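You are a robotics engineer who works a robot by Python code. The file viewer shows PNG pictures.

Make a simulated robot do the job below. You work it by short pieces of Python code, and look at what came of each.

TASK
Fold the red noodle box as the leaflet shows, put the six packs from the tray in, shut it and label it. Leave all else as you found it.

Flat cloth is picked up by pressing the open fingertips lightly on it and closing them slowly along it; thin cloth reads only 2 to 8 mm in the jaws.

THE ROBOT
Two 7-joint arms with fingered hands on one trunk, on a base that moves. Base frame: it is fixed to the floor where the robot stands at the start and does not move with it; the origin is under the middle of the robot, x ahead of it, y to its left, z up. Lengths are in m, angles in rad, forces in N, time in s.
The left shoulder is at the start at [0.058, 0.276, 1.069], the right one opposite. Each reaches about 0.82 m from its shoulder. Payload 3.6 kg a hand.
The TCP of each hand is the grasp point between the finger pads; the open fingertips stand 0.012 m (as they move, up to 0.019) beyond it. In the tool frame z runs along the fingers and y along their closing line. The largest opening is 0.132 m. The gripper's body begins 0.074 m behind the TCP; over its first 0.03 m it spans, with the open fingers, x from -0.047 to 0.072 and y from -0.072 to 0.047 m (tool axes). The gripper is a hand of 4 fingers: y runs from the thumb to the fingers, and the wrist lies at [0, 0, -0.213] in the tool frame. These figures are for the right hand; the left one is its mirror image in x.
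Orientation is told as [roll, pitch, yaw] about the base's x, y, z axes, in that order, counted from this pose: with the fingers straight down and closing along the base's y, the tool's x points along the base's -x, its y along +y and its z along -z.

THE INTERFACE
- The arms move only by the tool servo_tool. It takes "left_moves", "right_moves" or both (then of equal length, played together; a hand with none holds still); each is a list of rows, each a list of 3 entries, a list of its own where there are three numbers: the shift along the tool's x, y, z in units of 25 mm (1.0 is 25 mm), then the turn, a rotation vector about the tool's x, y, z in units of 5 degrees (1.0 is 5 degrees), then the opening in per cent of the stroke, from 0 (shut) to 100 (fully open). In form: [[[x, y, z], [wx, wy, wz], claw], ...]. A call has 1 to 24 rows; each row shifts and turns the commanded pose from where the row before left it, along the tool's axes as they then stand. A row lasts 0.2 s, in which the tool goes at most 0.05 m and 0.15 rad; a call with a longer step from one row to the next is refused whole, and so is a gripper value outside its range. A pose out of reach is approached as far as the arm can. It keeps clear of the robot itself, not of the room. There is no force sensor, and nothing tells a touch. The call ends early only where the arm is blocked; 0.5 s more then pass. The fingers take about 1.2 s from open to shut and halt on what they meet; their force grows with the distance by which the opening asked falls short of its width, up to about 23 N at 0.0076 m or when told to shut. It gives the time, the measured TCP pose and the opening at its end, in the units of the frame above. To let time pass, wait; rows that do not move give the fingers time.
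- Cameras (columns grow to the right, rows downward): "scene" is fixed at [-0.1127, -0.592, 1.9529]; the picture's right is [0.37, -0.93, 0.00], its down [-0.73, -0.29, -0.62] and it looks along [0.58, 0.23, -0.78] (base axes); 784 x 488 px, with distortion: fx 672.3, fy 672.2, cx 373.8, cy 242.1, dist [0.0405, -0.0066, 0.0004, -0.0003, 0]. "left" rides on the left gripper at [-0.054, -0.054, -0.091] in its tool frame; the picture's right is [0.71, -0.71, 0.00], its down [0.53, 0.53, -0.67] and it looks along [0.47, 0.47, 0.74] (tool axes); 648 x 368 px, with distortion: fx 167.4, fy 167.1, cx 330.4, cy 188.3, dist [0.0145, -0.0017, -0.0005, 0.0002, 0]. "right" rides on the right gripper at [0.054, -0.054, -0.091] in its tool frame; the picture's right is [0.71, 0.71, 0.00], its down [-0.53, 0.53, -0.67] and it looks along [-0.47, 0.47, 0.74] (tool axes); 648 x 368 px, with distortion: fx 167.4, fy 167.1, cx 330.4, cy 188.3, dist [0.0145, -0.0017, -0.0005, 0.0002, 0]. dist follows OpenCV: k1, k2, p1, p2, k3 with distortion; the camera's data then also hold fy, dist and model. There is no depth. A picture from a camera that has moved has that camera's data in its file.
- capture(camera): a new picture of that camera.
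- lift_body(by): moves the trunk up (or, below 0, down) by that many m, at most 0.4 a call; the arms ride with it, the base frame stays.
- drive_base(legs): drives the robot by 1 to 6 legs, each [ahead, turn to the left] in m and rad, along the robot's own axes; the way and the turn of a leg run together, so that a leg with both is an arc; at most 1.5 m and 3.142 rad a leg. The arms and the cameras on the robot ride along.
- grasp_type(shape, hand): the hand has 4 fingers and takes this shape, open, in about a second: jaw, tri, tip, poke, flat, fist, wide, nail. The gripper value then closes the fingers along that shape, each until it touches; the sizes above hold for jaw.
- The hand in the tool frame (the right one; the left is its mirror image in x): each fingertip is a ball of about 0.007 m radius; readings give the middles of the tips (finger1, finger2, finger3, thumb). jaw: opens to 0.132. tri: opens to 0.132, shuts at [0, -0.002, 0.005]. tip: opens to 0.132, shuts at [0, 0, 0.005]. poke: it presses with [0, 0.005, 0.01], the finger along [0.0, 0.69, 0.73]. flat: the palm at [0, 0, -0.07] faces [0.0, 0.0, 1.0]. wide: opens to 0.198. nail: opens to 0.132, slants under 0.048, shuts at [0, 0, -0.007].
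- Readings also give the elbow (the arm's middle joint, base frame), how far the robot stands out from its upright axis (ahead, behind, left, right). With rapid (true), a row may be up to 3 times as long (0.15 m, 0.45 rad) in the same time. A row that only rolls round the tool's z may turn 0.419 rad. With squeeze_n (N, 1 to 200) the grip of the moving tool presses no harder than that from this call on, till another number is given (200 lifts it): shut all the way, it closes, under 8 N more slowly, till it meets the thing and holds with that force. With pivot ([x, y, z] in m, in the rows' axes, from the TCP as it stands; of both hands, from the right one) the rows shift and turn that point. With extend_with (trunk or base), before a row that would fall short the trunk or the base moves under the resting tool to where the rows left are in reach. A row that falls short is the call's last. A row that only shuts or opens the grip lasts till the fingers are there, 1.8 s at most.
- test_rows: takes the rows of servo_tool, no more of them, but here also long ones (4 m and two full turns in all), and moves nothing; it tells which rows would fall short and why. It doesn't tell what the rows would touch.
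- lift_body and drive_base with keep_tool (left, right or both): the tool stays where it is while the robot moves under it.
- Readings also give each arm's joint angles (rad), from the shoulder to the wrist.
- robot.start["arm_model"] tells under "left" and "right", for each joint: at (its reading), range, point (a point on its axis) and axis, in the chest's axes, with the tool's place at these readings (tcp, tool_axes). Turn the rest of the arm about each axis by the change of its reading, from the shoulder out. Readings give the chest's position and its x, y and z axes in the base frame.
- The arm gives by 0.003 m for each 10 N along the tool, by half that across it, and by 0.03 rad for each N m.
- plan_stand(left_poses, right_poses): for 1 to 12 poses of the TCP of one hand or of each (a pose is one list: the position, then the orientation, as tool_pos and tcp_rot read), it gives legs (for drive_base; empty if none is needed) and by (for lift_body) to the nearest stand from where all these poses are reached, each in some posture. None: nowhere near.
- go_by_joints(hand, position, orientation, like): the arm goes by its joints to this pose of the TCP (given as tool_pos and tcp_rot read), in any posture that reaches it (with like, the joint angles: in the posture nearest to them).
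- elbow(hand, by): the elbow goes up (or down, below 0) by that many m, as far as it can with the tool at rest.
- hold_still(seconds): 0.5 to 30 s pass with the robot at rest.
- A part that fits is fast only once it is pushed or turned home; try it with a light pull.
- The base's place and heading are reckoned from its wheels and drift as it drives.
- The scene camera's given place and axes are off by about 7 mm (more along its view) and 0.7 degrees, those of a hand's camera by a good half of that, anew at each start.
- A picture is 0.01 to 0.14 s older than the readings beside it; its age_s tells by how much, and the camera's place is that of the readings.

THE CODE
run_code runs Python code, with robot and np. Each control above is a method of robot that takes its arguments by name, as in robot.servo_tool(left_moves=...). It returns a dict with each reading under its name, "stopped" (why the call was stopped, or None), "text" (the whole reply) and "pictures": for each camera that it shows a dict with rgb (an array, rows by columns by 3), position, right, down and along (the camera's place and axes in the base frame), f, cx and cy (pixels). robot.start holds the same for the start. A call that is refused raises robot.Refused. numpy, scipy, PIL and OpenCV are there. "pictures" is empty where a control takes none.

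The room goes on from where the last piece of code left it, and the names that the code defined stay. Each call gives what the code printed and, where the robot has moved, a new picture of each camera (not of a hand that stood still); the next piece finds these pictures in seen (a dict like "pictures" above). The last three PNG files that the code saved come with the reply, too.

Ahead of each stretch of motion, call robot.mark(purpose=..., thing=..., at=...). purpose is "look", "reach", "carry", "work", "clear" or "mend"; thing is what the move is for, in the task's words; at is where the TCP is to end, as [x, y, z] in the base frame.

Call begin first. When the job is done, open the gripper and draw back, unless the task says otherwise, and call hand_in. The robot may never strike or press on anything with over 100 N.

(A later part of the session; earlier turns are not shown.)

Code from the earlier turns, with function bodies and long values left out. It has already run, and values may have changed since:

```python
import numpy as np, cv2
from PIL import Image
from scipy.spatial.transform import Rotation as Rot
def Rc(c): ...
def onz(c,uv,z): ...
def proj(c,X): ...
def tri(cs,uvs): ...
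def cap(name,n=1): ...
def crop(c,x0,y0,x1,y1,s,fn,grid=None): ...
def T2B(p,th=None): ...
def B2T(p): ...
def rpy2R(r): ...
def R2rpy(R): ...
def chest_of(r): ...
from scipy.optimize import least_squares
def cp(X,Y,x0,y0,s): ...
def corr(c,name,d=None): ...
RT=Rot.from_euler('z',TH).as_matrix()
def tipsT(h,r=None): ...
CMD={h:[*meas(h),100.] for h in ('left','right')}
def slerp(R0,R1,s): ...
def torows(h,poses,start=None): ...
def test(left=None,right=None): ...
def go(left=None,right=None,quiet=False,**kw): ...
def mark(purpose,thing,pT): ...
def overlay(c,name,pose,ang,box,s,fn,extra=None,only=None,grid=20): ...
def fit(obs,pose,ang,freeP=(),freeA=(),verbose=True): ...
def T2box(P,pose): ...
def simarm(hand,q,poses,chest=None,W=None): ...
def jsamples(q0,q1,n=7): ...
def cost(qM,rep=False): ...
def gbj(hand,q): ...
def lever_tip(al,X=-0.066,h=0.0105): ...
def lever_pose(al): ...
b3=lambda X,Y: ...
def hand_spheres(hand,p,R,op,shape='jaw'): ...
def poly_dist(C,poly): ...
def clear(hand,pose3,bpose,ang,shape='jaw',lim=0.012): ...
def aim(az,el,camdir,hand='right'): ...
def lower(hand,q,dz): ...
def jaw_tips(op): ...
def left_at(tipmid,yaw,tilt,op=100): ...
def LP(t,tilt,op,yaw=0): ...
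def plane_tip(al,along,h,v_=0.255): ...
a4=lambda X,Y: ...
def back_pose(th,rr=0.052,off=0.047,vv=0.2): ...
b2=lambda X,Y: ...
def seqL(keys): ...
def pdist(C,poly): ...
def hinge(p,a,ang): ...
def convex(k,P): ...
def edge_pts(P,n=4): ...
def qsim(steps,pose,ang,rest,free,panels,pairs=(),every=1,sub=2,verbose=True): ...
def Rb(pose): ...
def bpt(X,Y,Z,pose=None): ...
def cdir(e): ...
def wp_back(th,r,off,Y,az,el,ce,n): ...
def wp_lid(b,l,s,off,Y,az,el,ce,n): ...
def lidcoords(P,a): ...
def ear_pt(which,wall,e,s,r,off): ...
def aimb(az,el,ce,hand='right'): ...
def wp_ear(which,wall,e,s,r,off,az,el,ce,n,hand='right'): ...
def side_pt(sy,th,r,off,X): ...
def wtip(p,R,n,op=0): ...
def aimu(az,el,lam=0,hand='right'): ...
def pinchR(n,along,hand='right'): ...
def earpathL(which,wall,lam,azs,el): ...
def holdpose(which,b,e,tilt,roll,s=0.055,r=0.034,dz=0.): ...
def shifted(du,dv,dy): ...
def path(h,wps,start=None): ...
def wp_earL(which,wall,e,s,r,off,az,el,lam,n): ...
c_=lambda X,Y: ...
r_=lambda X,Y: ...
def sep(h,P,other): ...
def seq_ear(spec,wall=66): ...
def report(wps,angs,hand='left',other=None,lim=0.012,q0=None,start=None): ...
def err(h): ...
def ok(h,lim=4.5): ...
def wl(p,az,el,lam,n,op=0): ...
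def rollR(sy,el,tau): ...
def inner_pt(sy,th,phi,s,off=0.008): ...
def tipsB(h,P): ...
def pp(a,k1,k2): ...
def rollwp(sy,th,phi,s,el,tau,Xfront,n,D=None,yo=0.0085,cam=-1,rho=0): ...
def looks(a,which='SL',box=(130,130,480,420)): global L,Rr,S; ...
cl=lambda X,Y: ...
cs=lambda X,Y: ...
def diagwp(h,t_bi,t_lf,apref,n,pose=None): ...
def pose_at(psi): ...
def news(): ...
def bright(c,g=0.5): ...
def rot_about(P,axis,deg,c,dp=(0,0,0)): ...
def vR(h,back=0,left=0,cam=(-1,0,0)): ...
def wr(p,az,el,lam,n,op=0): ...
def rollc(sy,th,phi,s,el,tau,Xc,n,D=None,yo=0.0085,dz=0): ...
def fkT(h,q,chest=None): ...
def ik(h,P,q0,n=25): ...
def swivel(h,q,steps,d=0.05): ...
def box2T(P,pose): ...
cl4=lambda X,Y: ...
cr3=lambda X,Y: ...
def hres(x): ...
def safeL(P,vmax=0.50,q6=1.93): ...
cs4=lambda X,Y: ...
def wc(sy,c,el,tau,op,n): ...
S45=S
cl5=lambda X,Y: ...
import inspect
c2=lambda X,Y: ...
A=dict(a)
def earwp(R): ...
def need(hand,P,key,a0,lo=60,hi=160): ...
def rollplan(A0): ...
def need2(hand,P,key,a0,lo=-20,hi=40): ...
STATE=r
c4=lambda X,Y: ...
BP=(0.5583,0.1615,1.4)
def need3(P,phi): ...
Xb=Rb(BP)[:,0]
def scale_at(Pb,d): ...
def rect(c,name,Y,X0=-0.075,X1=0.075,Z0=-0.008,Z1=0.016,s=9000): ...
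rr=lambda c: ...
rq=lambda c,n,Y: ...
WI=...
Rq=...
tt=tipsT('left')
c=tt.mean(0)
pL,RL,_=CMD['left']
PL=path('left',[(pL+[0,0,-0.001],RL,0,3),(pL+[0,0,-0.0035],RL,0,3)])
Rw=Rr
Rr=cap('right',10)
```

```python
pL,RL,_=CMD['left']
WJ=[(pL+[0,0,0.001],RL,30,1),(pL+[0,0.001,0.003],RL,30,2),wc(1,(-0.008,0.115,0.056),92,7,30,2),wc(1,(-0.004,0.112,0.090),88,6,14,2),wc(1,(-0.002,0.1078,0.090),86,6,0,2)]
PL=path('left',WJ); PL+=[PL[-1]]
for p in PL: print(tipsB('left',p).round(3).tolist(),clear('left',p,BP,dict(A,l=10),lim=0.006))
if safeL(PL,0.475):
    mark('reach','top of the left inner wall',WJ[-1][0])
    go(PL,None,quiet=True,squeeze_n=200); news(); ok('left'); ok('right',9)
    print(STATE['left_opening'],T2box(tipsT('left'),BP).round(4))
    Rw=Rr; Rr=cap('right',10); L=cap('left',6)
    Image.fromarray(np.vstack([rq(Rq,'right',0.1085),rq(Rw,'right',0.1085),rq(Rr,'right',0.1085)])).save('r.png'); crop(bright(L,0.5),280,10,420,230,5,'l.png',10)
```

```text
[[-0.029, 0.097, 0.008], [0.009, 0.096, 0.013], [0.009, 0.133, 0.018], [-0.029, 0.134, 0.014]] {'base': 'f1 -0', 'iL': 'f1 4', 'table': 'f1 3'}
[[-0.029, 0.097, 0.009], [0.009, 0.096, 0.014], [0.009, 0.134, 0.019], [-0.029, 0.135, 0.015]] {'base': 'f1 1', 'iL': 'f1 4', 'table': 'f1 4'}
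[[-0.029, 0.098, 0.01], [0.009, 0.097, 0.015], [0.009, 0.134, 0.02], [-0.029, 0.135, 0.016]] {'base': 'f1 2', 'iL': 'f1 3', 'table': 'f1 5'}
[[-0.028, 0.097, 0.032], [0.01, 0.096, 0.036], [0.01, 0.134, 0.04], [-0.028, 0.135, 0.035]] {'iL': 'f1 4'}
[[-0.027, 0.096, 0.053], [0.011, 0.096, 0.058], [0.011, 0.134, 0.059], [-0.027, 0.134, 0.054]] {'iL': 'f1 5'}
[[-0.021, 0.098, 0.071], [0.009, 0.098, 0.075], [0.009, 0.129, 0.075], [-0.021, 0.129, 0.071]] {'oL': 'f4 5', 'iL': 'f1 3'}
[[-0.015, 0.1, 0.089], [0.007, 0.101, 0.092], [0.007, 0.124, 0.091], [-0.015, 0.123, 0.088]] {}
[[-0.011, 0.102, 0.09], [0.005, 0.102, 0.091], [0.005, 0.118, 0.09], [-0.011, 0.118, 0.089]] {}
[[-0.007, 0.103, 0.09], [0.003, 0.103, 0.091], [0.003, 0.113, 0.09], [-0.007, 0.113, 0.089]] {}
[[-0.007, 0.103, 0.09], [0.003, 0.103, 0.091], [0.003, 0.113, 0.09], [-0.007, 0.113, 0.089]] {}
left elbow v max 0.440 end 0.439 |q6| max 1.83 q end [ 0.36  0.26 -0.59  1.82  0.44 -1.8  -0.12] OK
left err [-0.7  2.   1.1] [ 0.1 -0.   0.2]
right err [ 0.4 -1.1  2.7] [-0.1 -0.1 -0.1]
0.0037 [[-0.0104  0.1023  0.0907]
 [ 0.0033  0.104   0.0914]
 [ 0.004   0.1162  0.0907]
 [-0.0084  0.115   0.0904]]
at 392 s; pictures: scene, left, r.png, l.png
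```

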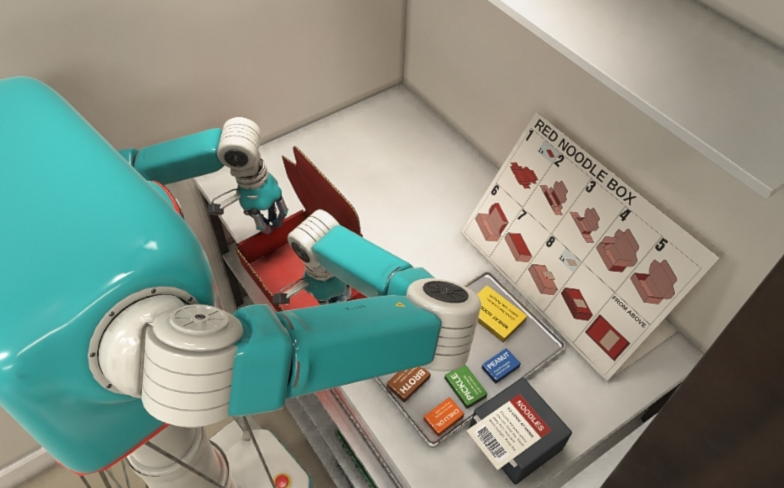

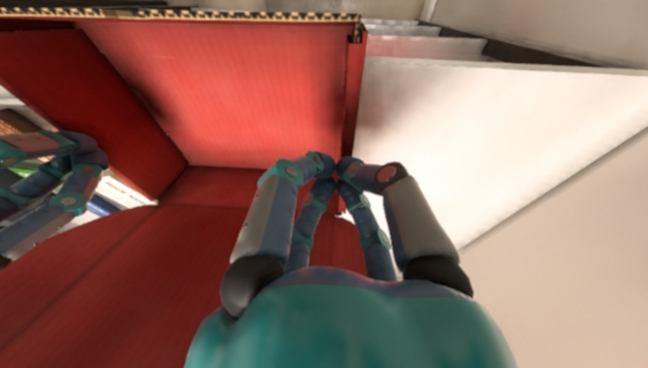

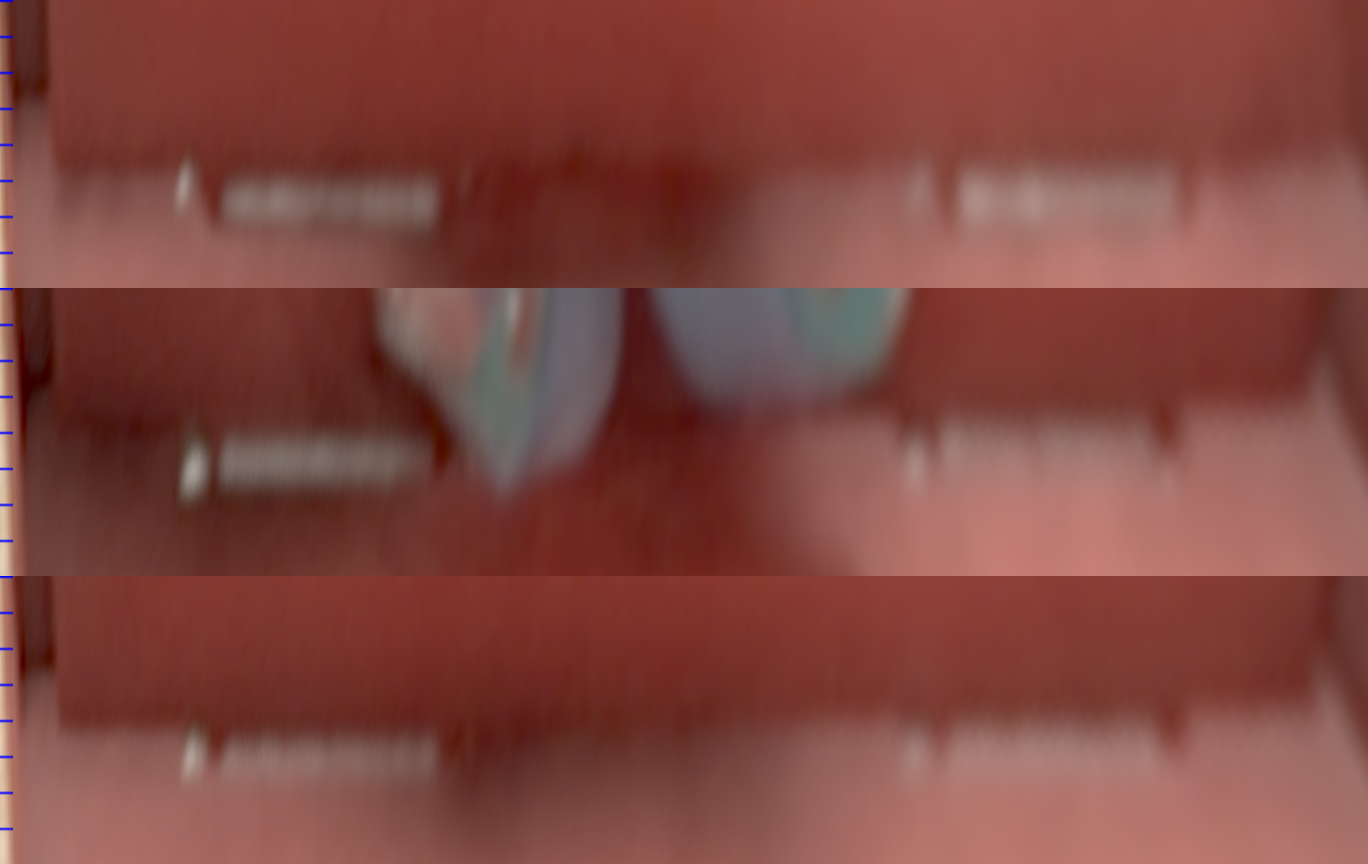

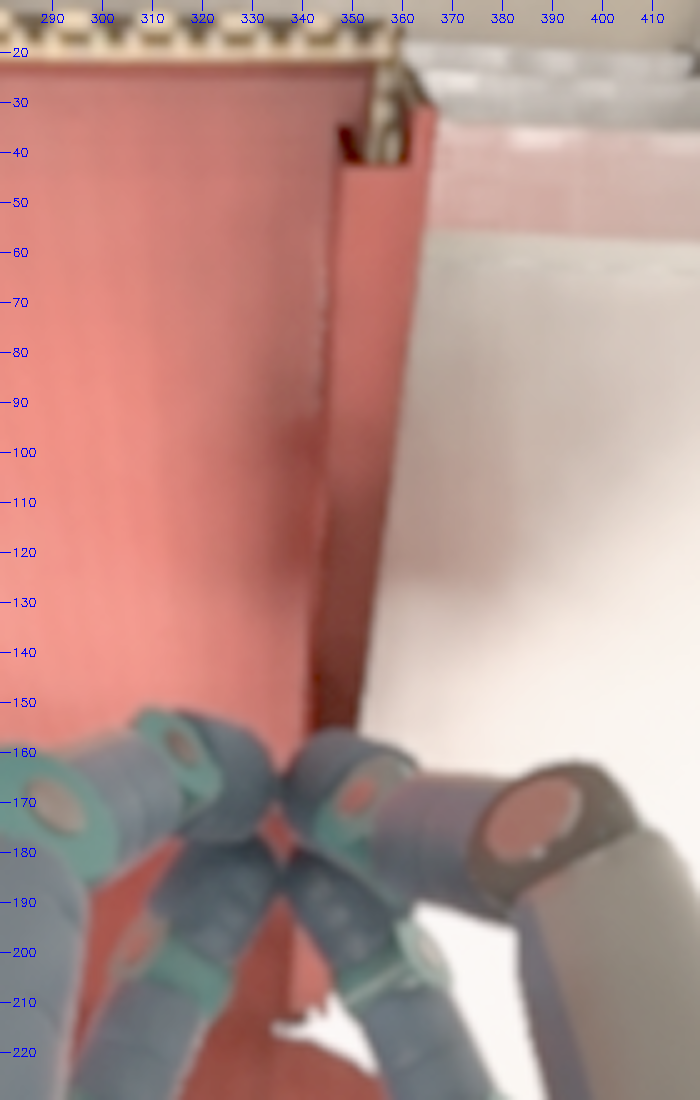

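```python
WP=[wc(1,(-0.002,0.1076,0.084),86,6,0,2),wc(1,(-0.002,0.1078,0.0680),86,6,0,5)]
PL=path('left',WP)
mark('work','top of the left inner wall',WP[-1][0])
go(PL,None,quiet=True); news(); ok('left',14); ok('right',9)
print(STATE['left_opening'],T2box(tipsT('left'),BP).round(4))
Rw=Rr; Rr=cap('right',10); L=cap('left',6)
Image.fromarray(np.vstack([rq(Rw,'right',0.1085),rq(Rr,'right',0.1085),rq(L,'left',-0.1085)])).save('r.png'); crop(bright(L,0.5),280,10,420,230,5,'l.png',10)
```

```text
left err [ 0.  -0.6  9.3] [-0.4 -0.4  0.1]
right err [ 0.1 -1.3  2.7] [-0.1 -0.2 -0.2]
0.0 [[-0.0056  0.1032  0.0765]
 [ 0.0016  0.1037  0.0764]
 [ 0.0024  0.1114  0.0769]
 [-0.0052  0.1096  0.0764]]
at 393 s; pictures: scene, left, r.png, l.png
```

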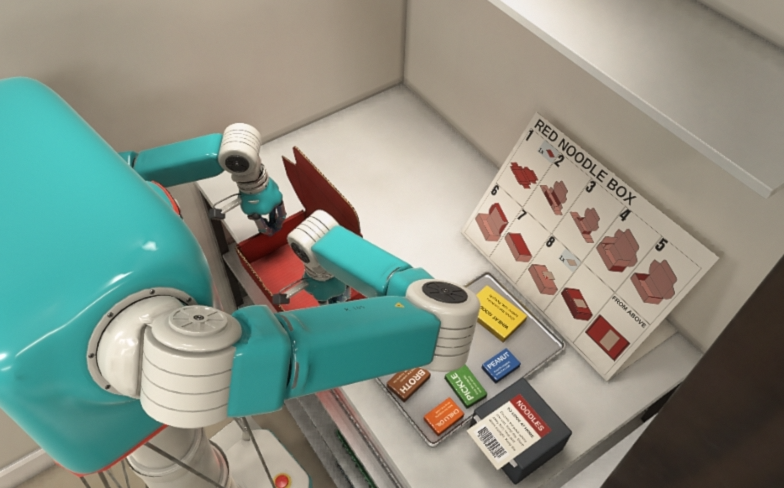

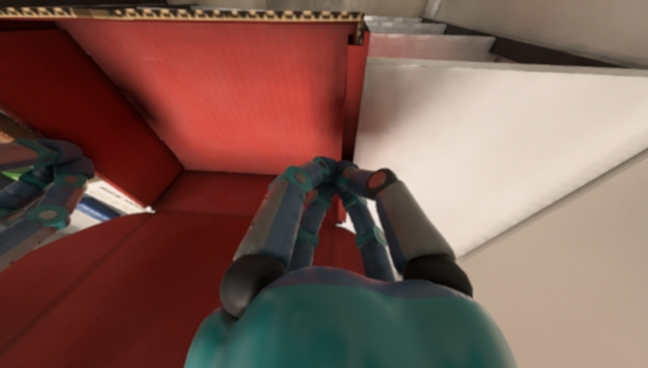

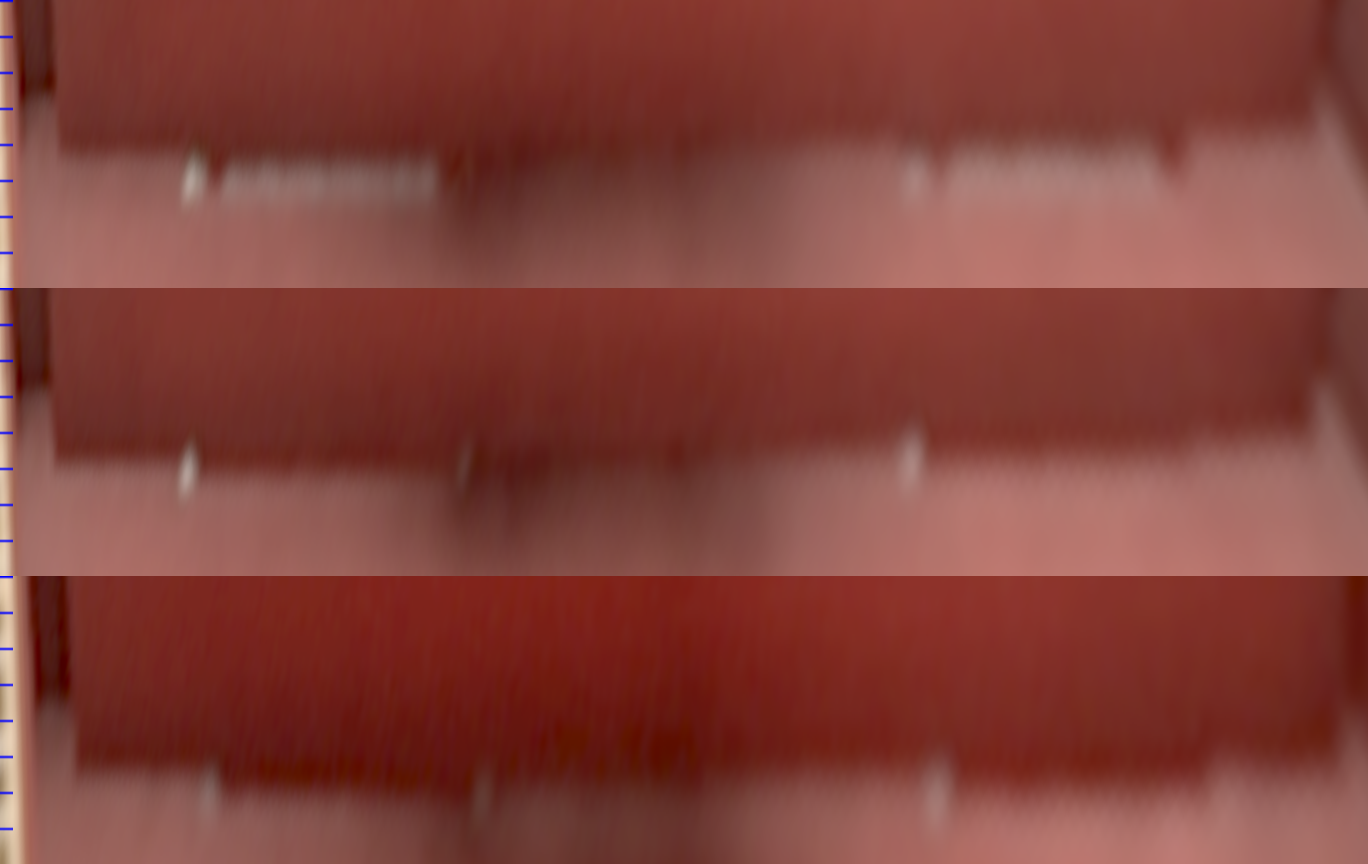

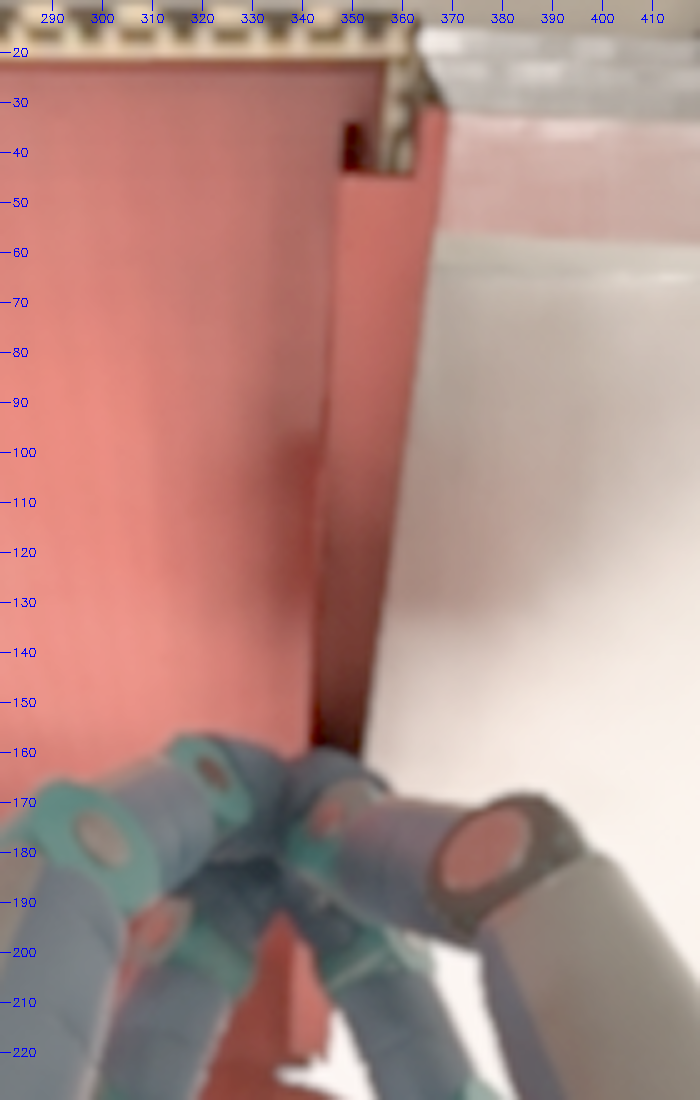

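```python
WLs=[wc(1,(-0.002,0.1082,0.0745),86,6,0,2),wc(1,(0.032,0.1082,0.0745),86,6,0,4)]
WRs=[wc(-1,(-0.002,-0.1066,0.0745),86,6,0,2),wc(-1,(0.032,-0.1066,0.0745),86,6,0,4)]
PL=path('left',WLs); PR=path('right',WRs)
if safeL(PL,0.475):
    mark('carry','red noodle box',wc(-1,(0.064,-0.1066,0.0745),86,6,0,4)[0])
    go(PL,PR,quiet=True); news(); ok('left',7); ok('right',7)
    S=cap('scene',3); L=cap('left',3)
    BPn=tuple(bpt(0.034,0,0)[:2])+(BP[2],)
    overlay(S,'scene',BPn,dict(A,l=10),(200,110,450,380),3,'s.png'); overlay(L,'left',BPn,dict(A,l=10),(0,0,440,300),3,'l.png')
```

```text
left elbow v max 0.440 end 0.432 |q6| max 1.75 q end [ 0.43  0.24 -0.58  1.64  0.45 -1.71 -0.17] OK
left err [-2.2  0.4  3.3] [-0.3 -0.1  0.1]
right err [-3.5 -1.3  1.5] [-0.1  0.  -0. ]
at 395 s; pictures: scene, right, left, s.png, l.png
```

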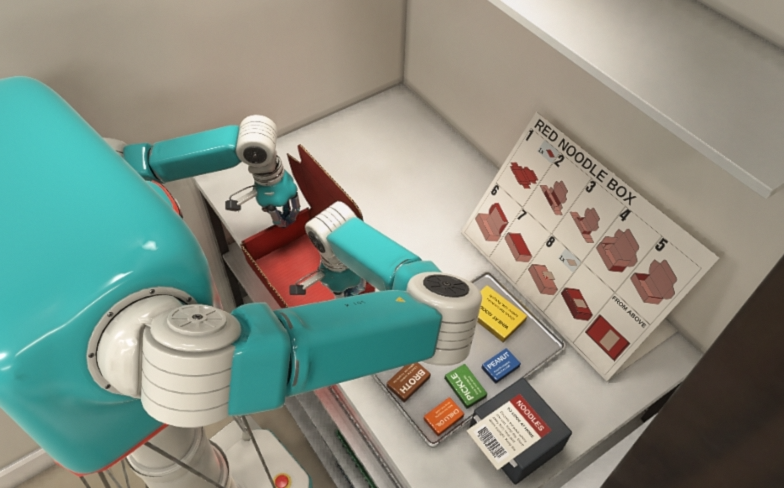

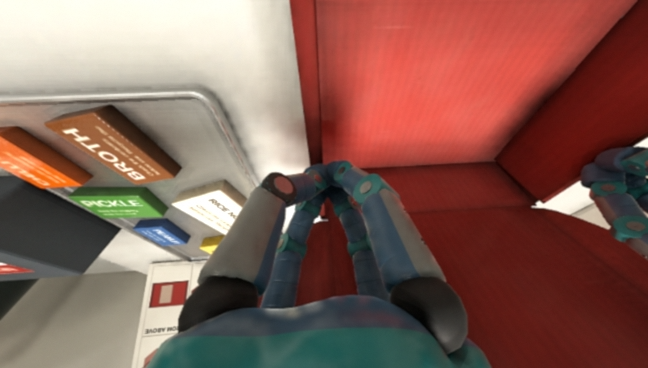

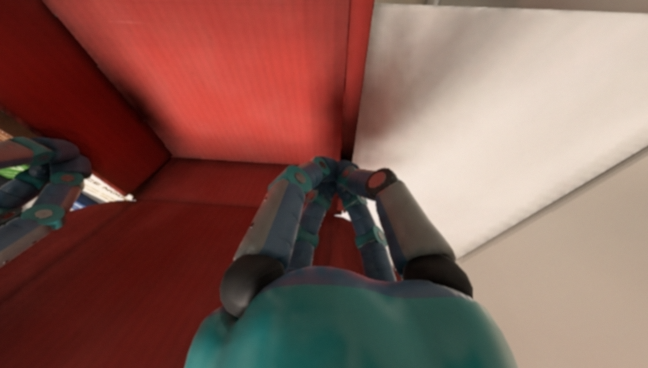

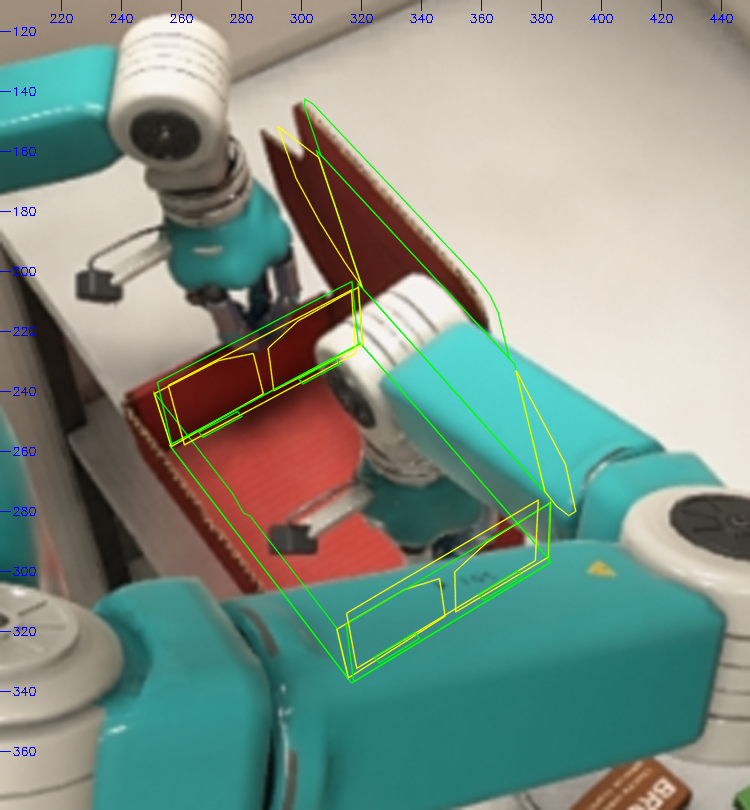

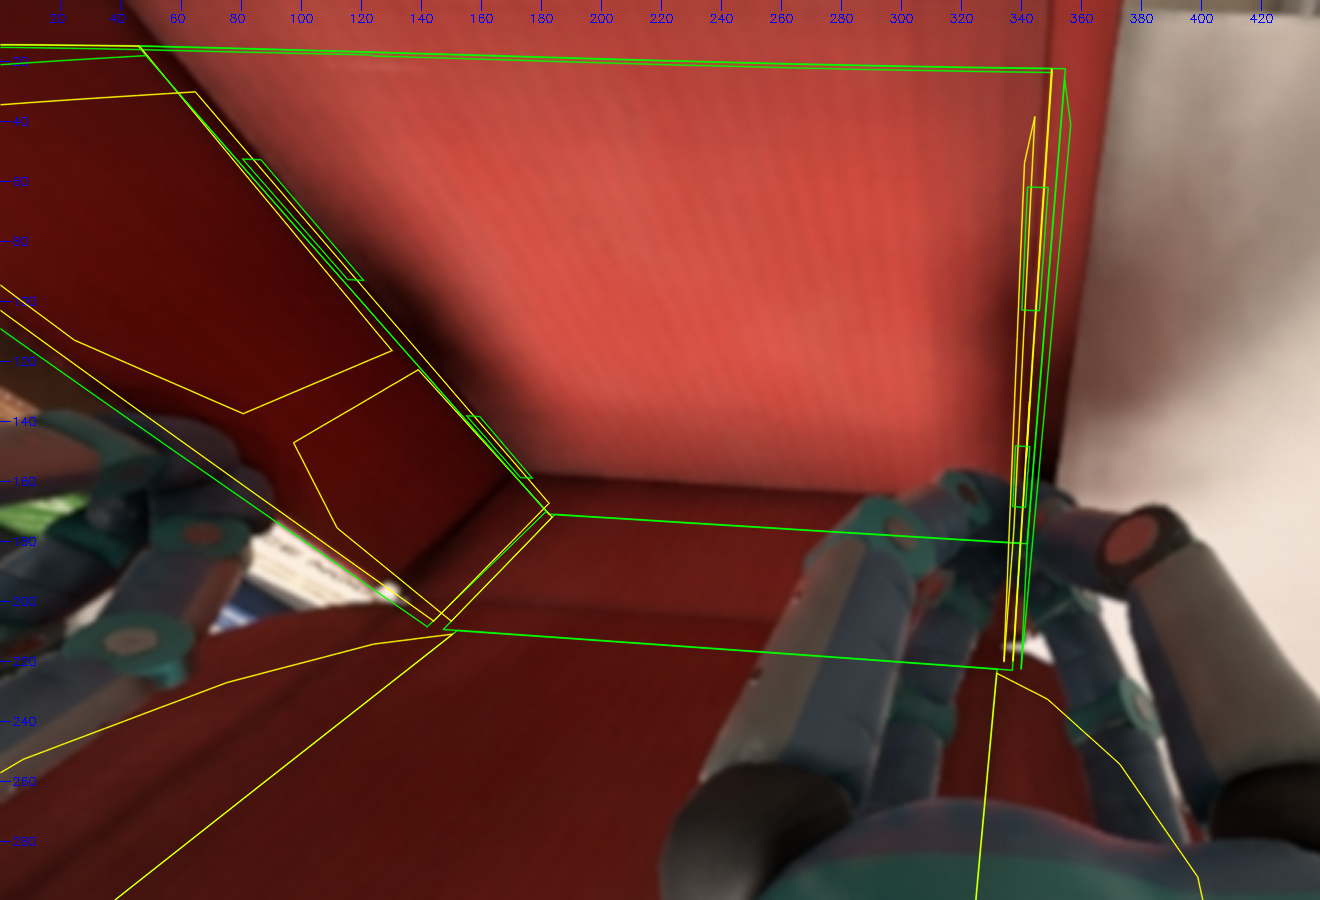

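```python
Rr=cap('right',6); S=cap('scene',6)
crop(S45,370,260,600,488,6,'a.png',10); crop(Rr,0,80,260,290,5,'r.png',10); crop(S,370,260,600,488,4,'s.png',10)
obs=[(L,'left','base',1,(171,157.5)),(L,'left','b',1,(131,198)),(L,'left','b',2,(339,214)),(Rr,'right','base',2,(497,162)),(Rr,'right','b',2,(537,205)),(S,'scene','f',5,(241,243))]
p,a=fit(obs,list(BP)+[0,0],dict(A,f=88),(0,1,2),())
```

```text
pose [0.5708 0.1649 0.5037 0.     0.    ] {} res 1.1
at 395 s; pictures: a.png, r.png, s.png
```

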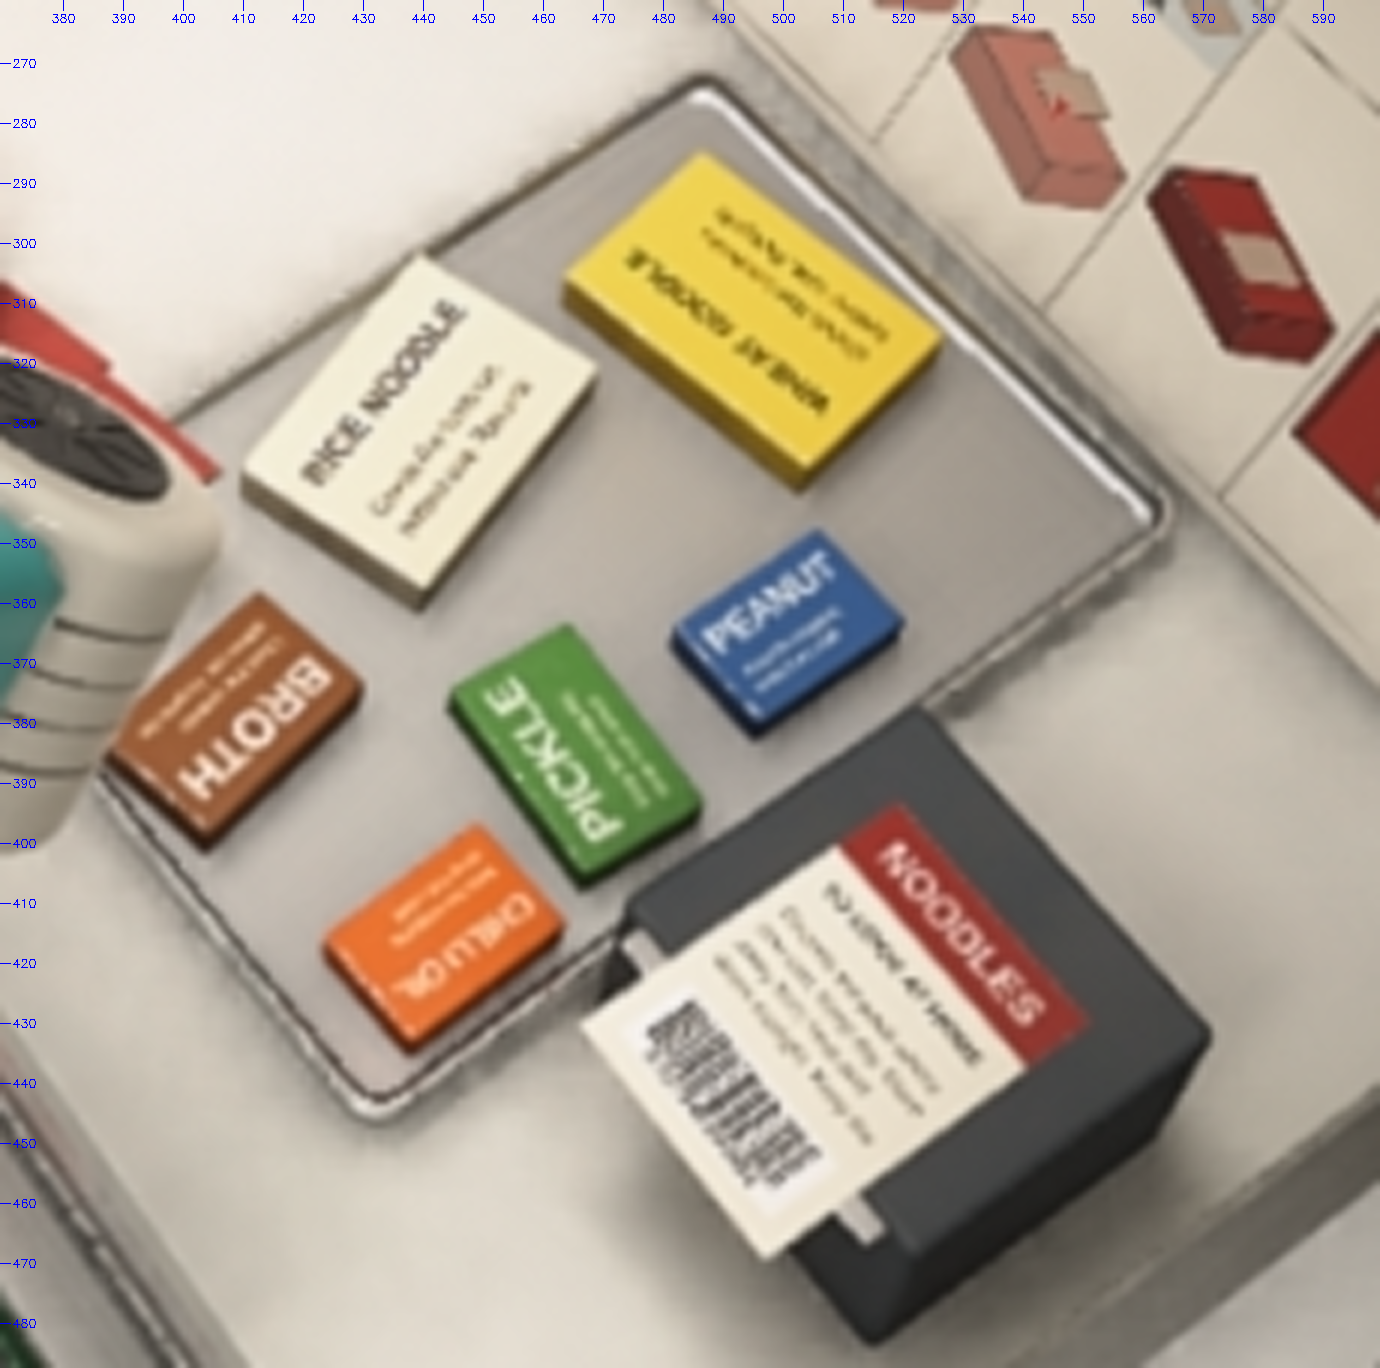

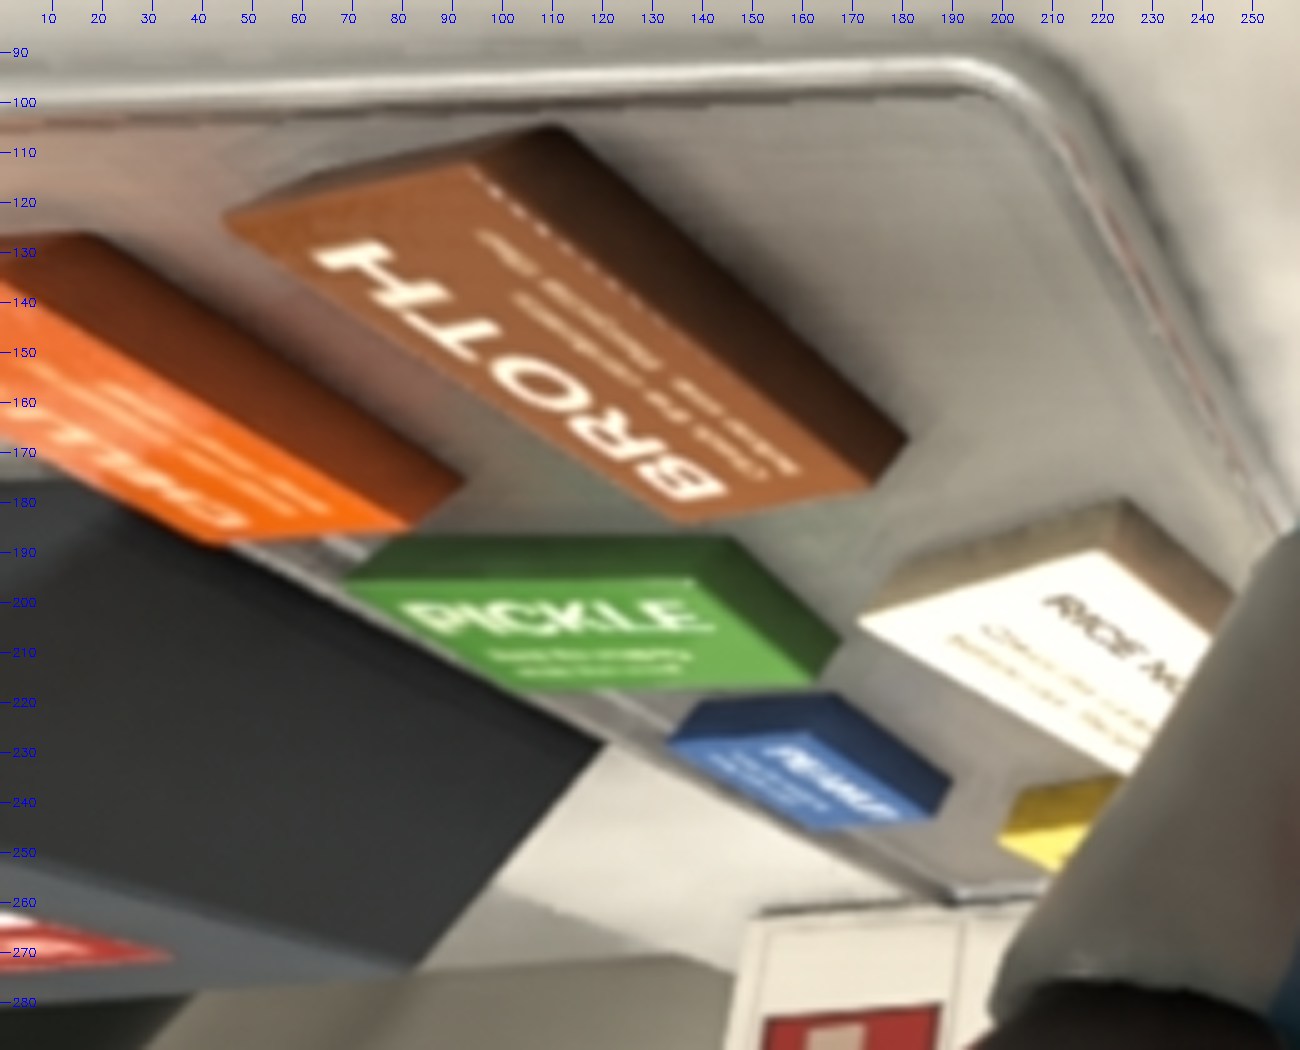

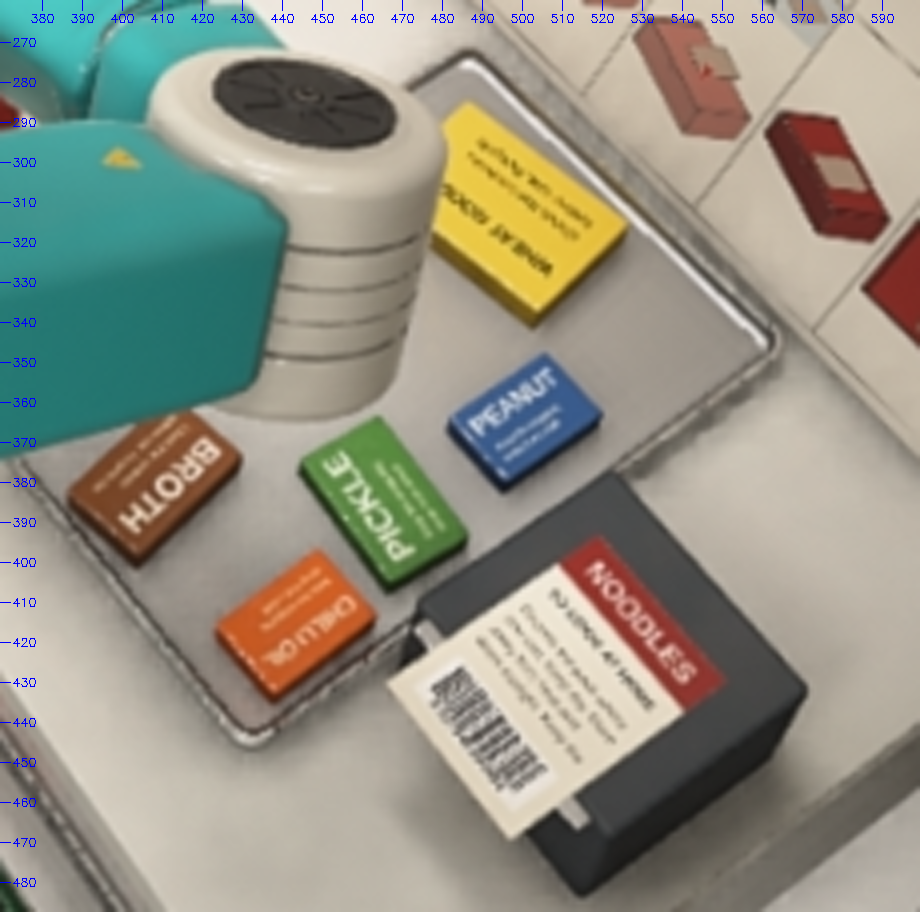

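```python
BP=(0.5708,0.1645,0.5)
s6=lambda X,Y:cp(X,Y,370,260,6); r5=lambda X,Y:cp(X,Y,0,80,5)
PO={'wheat':[('s','A',703,152),('s','B',944,337),('s','C',803,468),('s','D',563,278),('s','c',800,492),('s','d',563,303),('r','C',997,838),('r','c',1015,788)],
'rice':[('s','A',418,252),('s','B',598,367),('s','C',420,588),('s','D',241,470),('s','c',420,612),('s','d',242,494),('r','D',1097,549),('r','C',858,620),('r','d',1125,497)],
'broth':[('s','A',260,592),('s','B',364,682),('s','C',205,838),('s','c',205,853),('r','D',468,162),('r','C',222,214),('r','B',685,524),('r','A',872,488),('r','d',555,122),('r','a',910,437)],
'pickle':[('s','A',568,623),('s','B',703,800),('s','C',582,872),('s','D',447,695),('s','c',582,890),('s','d',449,712),('r','D',692,580),('r','C',342,580),('r','A',815,683),('r','d',730,535),('r','a',845,640)],
'chilli':[('s','A',478,823),('s','B',566,920),('s','C',410,1040),('s','D',323,940),('s','c',410,1056),('r','A',415,527),('r','B',205,547),('r','a',468,481),('r','d',88,232)],
'peanut':[('s','A',818,528),('s','B',905,620),('s','C',757,722),('s','D',671,630),('s','c',757,742),('s','d',672,648),('r','D',808,732),('r','C',665,740),('r','A',930,822),('r','B',815,832),('r','d',835,692),('r','a',953,785)]}
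SG={'A':(1,1),'B':(1,-1),'C':(-1,-1),'D':(-1,1)}
def pcorner(x,k,z0):
    sx,sy=SG[k.upper()]; c,s=np.cos(np.radians(x[2])),np.sin(np.radians(x[2]))
    return np.array([x[0]+c*sx*x[3]/2-s*sy*x[4]/2,x[1]+s*sx*x[3]/2+c*sy*x[4]/2,z0+(x[5] if k.isupper() else 0)])
cams={'s':corr(S45,'scene'),'r':corr(Rr,'right')}
names=list(PO)
def resP(X):
    o=[]
    for i,n in enumerate(names):
        for cam,k,a,b in PO[n]:
            uv=s6(a,b) if cam=='s' else r5(a,b)
            o.append(proj(cams[cam],T2B(pcorner(X[6*i:6*i+6],k,X[-1])))[0]-uv)
    return np.concatenate(o)
X0=np.r_[np.concatenate([[0.825,-0.10,0,0.07,0.1,0.02],[0.71,-0.09,20,0.1,0.07,0.02],[0.6,-0.125,10,0.07,0.045,0.015],[0.67,-0.185,0,0.045,0.07,0.015],[0.6,-0.205,0,0.06,0.04,0.015],[0.76,-0.2,0,0.06,0.04,0.015]]),0.843]
sol=least_squares(resP,X0,x_scale=np.r_[[.001,.001,1,.001,.001,.001]*6,.001]); Z0=sol.x[-1]
PK={n:sol.x[6*i:6*i+6] for i,n in enumerate(names)}
print('tray floor',round(Z0,4),'rms',np.sqrt((sol.fun**2).mean()).round(2),np.abs(sol.fun).max().round(1))
for n in names: print(n,PK[n].round(4))
cs=cams['s']
print('tray',B2T(onz(cs,[s6(705,70),s6(1180,515),s6(372,1125),s6(95,790),s6(170,418)],0.851)).round(3).tolist())
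X,e=tri([cs,cams['r']],[s6(920,706),r5(415,972)]); print('disp far-left top',B2T(X).round(4),e)
X,e=tri([cs,cams['r']],[s6(903,803),r5(175,957)]); print('label far-left',B2T(X).round(4),e)
for z in (B2T(X)[2],): print('disp',B2T(onz(cs,[s6(920,706),s6(1213,1036),s6(915,1255),s6(625,908)],z)).round(3).tolist(),'label',B2T(onz(cs,[s6(903,803),s6(1090,1020),s6(768,1258),s6(580,1025)],z)).round(4).tolist())
```

```text
tray floor 0.8472 rms 0.41 1.1
wheat [ 0.8229 -0.1105  9.6477  0.0688  0.0984  0.0174]
rice [ 7.10800e-01 -8.30000e-02  1.82921e+01  9.89000e-02  6.77000e-02
  1.75000e-02]
broth [ 0.604  -0.1301 10.5469  0.0681  0.042   0.0151]
pickle [ 0.6814 -0.1955 -3.2201  0.0431  0.0672  0.0131]
chilli [ 0.614  -0.2193  2.8033  0.0583  0.0392  0.0138]
peanut [ 0.7597 -0.2012  0.4447  0.0584  0.0377  0.0135]
tray [[0.878, -0.024, 0.851], [0.889, -0.237, 0.851], [0.565, -0.25, 0.851], [0.559, -0.124, 0.851], [0.651, -0.033, 0.851]]
disp far-left top [ 0.7486 -0.2581  0.9129] [array([ 0.04, -0.12]), array([-0.15, -0.12])]
label far-left [ 0.7224 -0.2788  0.9158] [array([-0.15,  0.33]), array([0.5 , 0.38])]
disp [[0.747, -0.259, 0.916], [0.746, -0.375, 0.916], [0.64, -0.374, 0.916], [0.64, -0.259, 0.916]] label [[0.723, -0.2785, 0.9158], [0.7219, -0.3532, 0.9158], [0.6087, -0.3535, 0.9158], [0.6083, -0.2779, 0.9158]]
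at 395 s; pictures: none, as the robot has not moved
```

```python
cs=cams['s']
X,e=tri([cs,cams['r']],[s6(1158,518),r5(957,895)]); print('rim back-right',B2T(X).round(4),e)
def vert(c,psi,tilt=0,tdir=180,side=0):
    """hand down, camera toward azimuth psi; wrist leaning by tilt toward azimuth tdir"""
    t=np.radians(tilt); z=-np.array([np.sin(t)*np.cos(np.radians(tdir)),np.sin(t)*np.sin(np.radians(tdir)),np.cos(t)])
    return aim(np.degrees(np.arctan2(z[1],z[0])),np.degrees(-np.arcsin(z[2])),[np.cos(np.radians(psi)),np.sin(np.radians(psi)),0],c)
Rw_=vert('right',189.6,3,189.6); pw=np.array([0.821,-0.111,0.863])
def pose_arg(p,R): return list(map(float,T2B(p)))+list(map(float,R2rpy(RT@R))) 
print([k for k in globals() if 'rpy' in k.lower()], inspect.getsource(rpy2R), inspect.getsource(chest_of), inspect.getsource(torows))
P=path('right',[(bpt(0,-0.2,0.12),CMD['right'][1],50,2),(pw+[0,0,0.06],Rw_,90,2),(pw,Rw_,90,2)])
test(None,P)
print({k:STATE[k] for k in STATE if 'chest' in k or 'trunk' in k}); print({k:robot.start[k] for k in robot.start if 'chest' in k or 'trunk' in k})
```

```text
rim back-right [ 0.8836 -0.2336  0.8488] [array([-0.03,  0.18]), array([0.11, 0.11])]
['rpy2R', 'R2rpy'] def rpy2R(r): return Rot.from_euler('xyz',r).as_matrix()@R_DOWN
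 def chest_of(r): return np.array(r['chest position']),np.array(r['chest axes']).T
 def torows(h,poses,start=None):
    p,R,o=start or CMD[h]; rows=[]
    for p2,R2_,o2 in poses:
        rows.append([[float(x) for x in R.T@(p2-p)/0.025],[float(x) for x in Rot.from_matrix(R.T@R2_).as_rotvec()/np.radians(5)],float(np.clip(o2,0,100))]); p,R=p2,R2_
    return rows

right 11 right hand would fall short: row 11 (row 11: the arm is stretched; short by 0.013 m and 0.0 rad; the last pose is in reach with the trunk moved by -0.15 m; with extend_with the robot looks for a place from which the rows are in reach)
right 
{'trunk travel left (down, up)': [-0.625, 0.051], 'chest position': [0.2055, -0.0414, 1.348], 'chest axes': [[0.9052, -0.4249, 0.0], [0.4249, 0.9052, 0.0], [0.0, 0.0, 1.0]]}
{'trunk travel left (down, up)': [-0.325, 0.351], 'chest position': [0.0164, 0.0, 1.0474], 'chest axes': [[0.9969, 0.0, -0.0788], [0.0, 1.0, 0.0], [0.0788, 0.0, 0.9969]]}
at 395 s; pictures: scene
```

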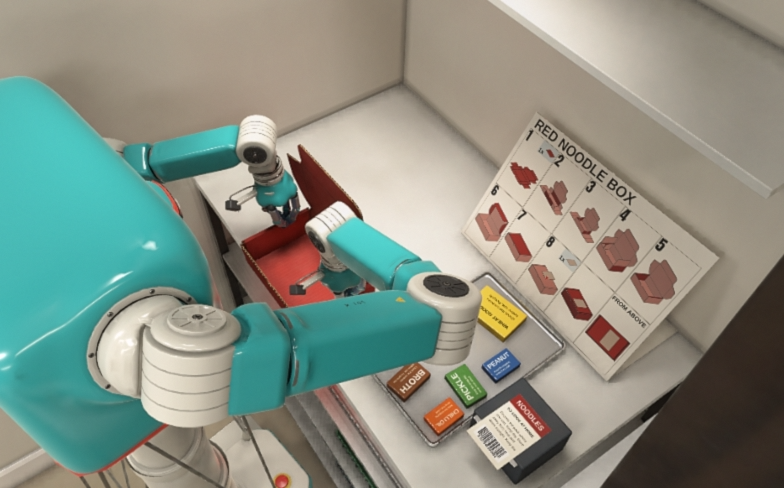

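```python
def lidframe(sy,gam,d,b=89):
    """hinge point of lid, e_s along the lid, e_w along the flap, n = flap's outer normal (box frame); gam = lid's rise from level"""
    H=np.array([0.078+0.067*np.cos(np.radians(b)),0,0.067*np.sin(np.radians(b))]); g=np.radians(gam); dd=np.radians(d)
    es=np.array([-np.cos(g),0,np.sin(g)]); nin=np.array([-np.sin(g),0,-np.cos(g)]); ey=np.array([0,sy,0.])
    return H,es,ey*np.cos(dd)+nin*np.sin(dd),ey*np.sin(dd)-nin*np.cos(dd)
def flapwp(sy,gam,d,op,n,s=0.104,w=0.036,beta=32,back=0,cam=-1,off=0):
    h='left' if sy>0 else 'right'; H,es,ew,no=lidframe(sy,gam,d); be=np.radians(beta); a=-es*np.cos(be)-ew*np.sin(be)
    c=H+[0,sy*0.107,0]+es*s+ew*w-a*back+no*off
    cd={-1:-no,1:no,2:ew*np.cos(be)-es*np.sin(be),-2:-ew*np.cos(be)+es*np.sin(be)}[cam]
    R=pinchR(cd,a,h); return (bpt(*c)-R[:,2]*0.005,R,float(op),n)
def obst(h,P,lim=0.012):
    C,rad,nm=hand_spheres(h,*P[:3]); out={}
    for k,lo,hi in (('disp',(0.638,-0.376,0.84),(0.749,-0.258,0.916)),('label',(0.607,-0.354,0.915),(0.724,-0.277,0.917))):
        d=np.linalg.norm(np.maximum(np.maximum(np.array(lo)-C,C-np.array(hi)),0),axis=1)-rad; i=d.argmin()
        if d[i]<lim: out[k]='%s %.0f'%(nm[i],d[i]*1000)
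    for k in LEFT:
        x=PK[k]; Rz=Rot.from_euler('z',x[2],degrees=True).as_matrix(); Q=(C-[x[0],x[1],Z0+x[5]/2])@Rz
        d=np.linalg.norm(np.maximum(np.abs(Q)-x[3:6]/2,0),axis=1)-rad; i=d.argmin()
        if d[i]<lim: out[k]='%s %.0f'%(nm[i],d[i]*1000)
    return out
LEFT=list(names)
def armsum(h,P,q0=None,dz=0):
    ch=chest_of(STATE); ch=(ch[0]+[0,0,dz],ch[1]); sa=simarm(h,STATE[h+'_joint angles'] if q0 is None else q0,P,ch); Q=np.array([q for q,e in sa]); E=np.array([e for q,e in sa])
    dc=np.linalg.norm(np.c_[np.maximum(0.49-E[:,0],0),E[:,1]+0.505],axis=1).min()
    print(h,len(P),'q min',Q.min(0).round(2),'max',Q.max(0).round(2),'elbow v',E[:,1].min().round(3),E[:,1].max().round(3),'cab',round(dc,3),'end',Q[-1].round(2),E[-1].round(2)); return Q[-1]
A.update(l=13,b=89,f=88,dR=10,dL=2)
BP0=BP; BP1=tuple(bpt(0.055,0,0)[:2])+(BP[2],)
WL_=[wtip((0.006,0.094,0.098),vR('left',-12,6),2,12),wtip((0.010,0.028,0.092),vR('left',-21,8),2,42),wtip((0.030,0.004,0.029),vR('left',-25,8),3,50),wtip((0.044,0.002,0.026),vR('left',-25,8),1,50),wtip((0.098,0.002,0.026),vR('left',-25,8),4,50)]
BP=BP1
WL2_=[wtip((0.012,0.02,0.095),vR('left',-25,10),2,42),wtip((-0.01,0.13,0.20),vR('left',-22,22),3,36)]; w=flapwp(1,78,2,34,3,back=0.075); WL2_.append((w[0]+[0,0.01,0.05],w[1],34,3))
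BP=BP0
x=PK['rice']; Rri=vert('right',180+x[2],2,180+x[2])
WR_=[wtip((0.002,-0.114,0.102),CMD['right'][1],2,10),(np.array([0.565,-0.035,0.975]),slerp(CMD['right'][1],Rri,0.5),50,3),(np.array([0.64,-0.085,0.975]),Rri,80,2),(np.array([x[0],x[1],0.967]),Rri,88,3)]
PL=path('left',WL_); n1=len(PL); PL=path('left',WL_+WL2_); PR=path('right',WR_)
for i,p in enumerate(PL):
    sh=np.clip(T2box(p[0],BP0)[0]-0.043,0,0.055) if i<n1 else 0.055; bp=tuple(bpt(sh,0,0,BP0)[:2])+(BP0[2],); pr=PR[min(i,len(PR)-1)]
    print(i,clear('left',p,bp,A,lim=0.008),clear('right',pr,bp,A,lim=0.008),sep('left',p,pr))
qL=armsum('left',PL); qR=armsum('right',PR)
```

```text
0 {'iL': 'f4 8'} {'l': 'body 3', 't': 'body 5', 'dR': 'body 0'} 0.132
1 {} {'dR': 'body 8'} 0.131
2 {} {} 0.126
3 {} {} 0.115
4 {} {} 0.136
5 {} {'dR': 'f2 -4'} 0.143
6 {'base': 'f4 5', 'f': 'cam 3', 'table': 'f4 8'} {} 0.151
7 {'base': 'f4 2', 'f': 'cam 1', 'b': 'f3 1', 'l': 'f2 4', 'table': 'f4 5'} {} 0.16
8 {'base': 'f4 2', 'f': 'cam 1', 'b': 'f3 -0', 'l': 'f2 2', 'table': 'f4 5'} {} 0.16
9 {'base': 'f4 2', 'f': 'cam 1', 'b': 'f3 -0', 'l': 'f2 2', 'table': 'f4 5'} {} 0.161
10 {'base': 'f4 2', 'f': 'cam 1', 'b': 'f3 -0', 'l': 'f2 2', 'table': 'f4 5'} {} 0.162
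11 {'base': 'f4 2', 'f': 'cam 1', 'b': 'f3 -0', 'l': 'f2 2', 'table': 'f4 5'} {} 0.158
12 {} {} 0.169
13 {} {} 0.185
14 {} {} 0.215
15 {} {} 0.247
16 {} {} 0.279
17 {} {} 0.313
18 {} {} 0.332
19 {} {} 0.349
20 {} {} 0.367
left 21 q min [ 0.32  0.03 -0.8   1.26  0.1  -1.82 -0.38] max [ 0.67  0.46 -0.09  1.97  1.12 -1.17  0.01] elbow v 0.364 0.505 cab 0.881 end [ 0.67  0.46 -0.09  1.61  1.12 -1.82 -0.38] [0.38 0.5  1.15]
right 11 q min [ 1.12  0.55 -1.59  1.5   1.02 -1.23  0.01] max [ 1.21  0.94 -1.55  2.06  1.42 -1.11  0.94] elbow v -0.333 -0.234 cab 0.172 end [ 1.21  0.83 -1.56  1.5   1.42 -1.11  0.01] [ 0.56 -0.3   1.31]
at 395 s; pictures: none, as the robot has not moved
```

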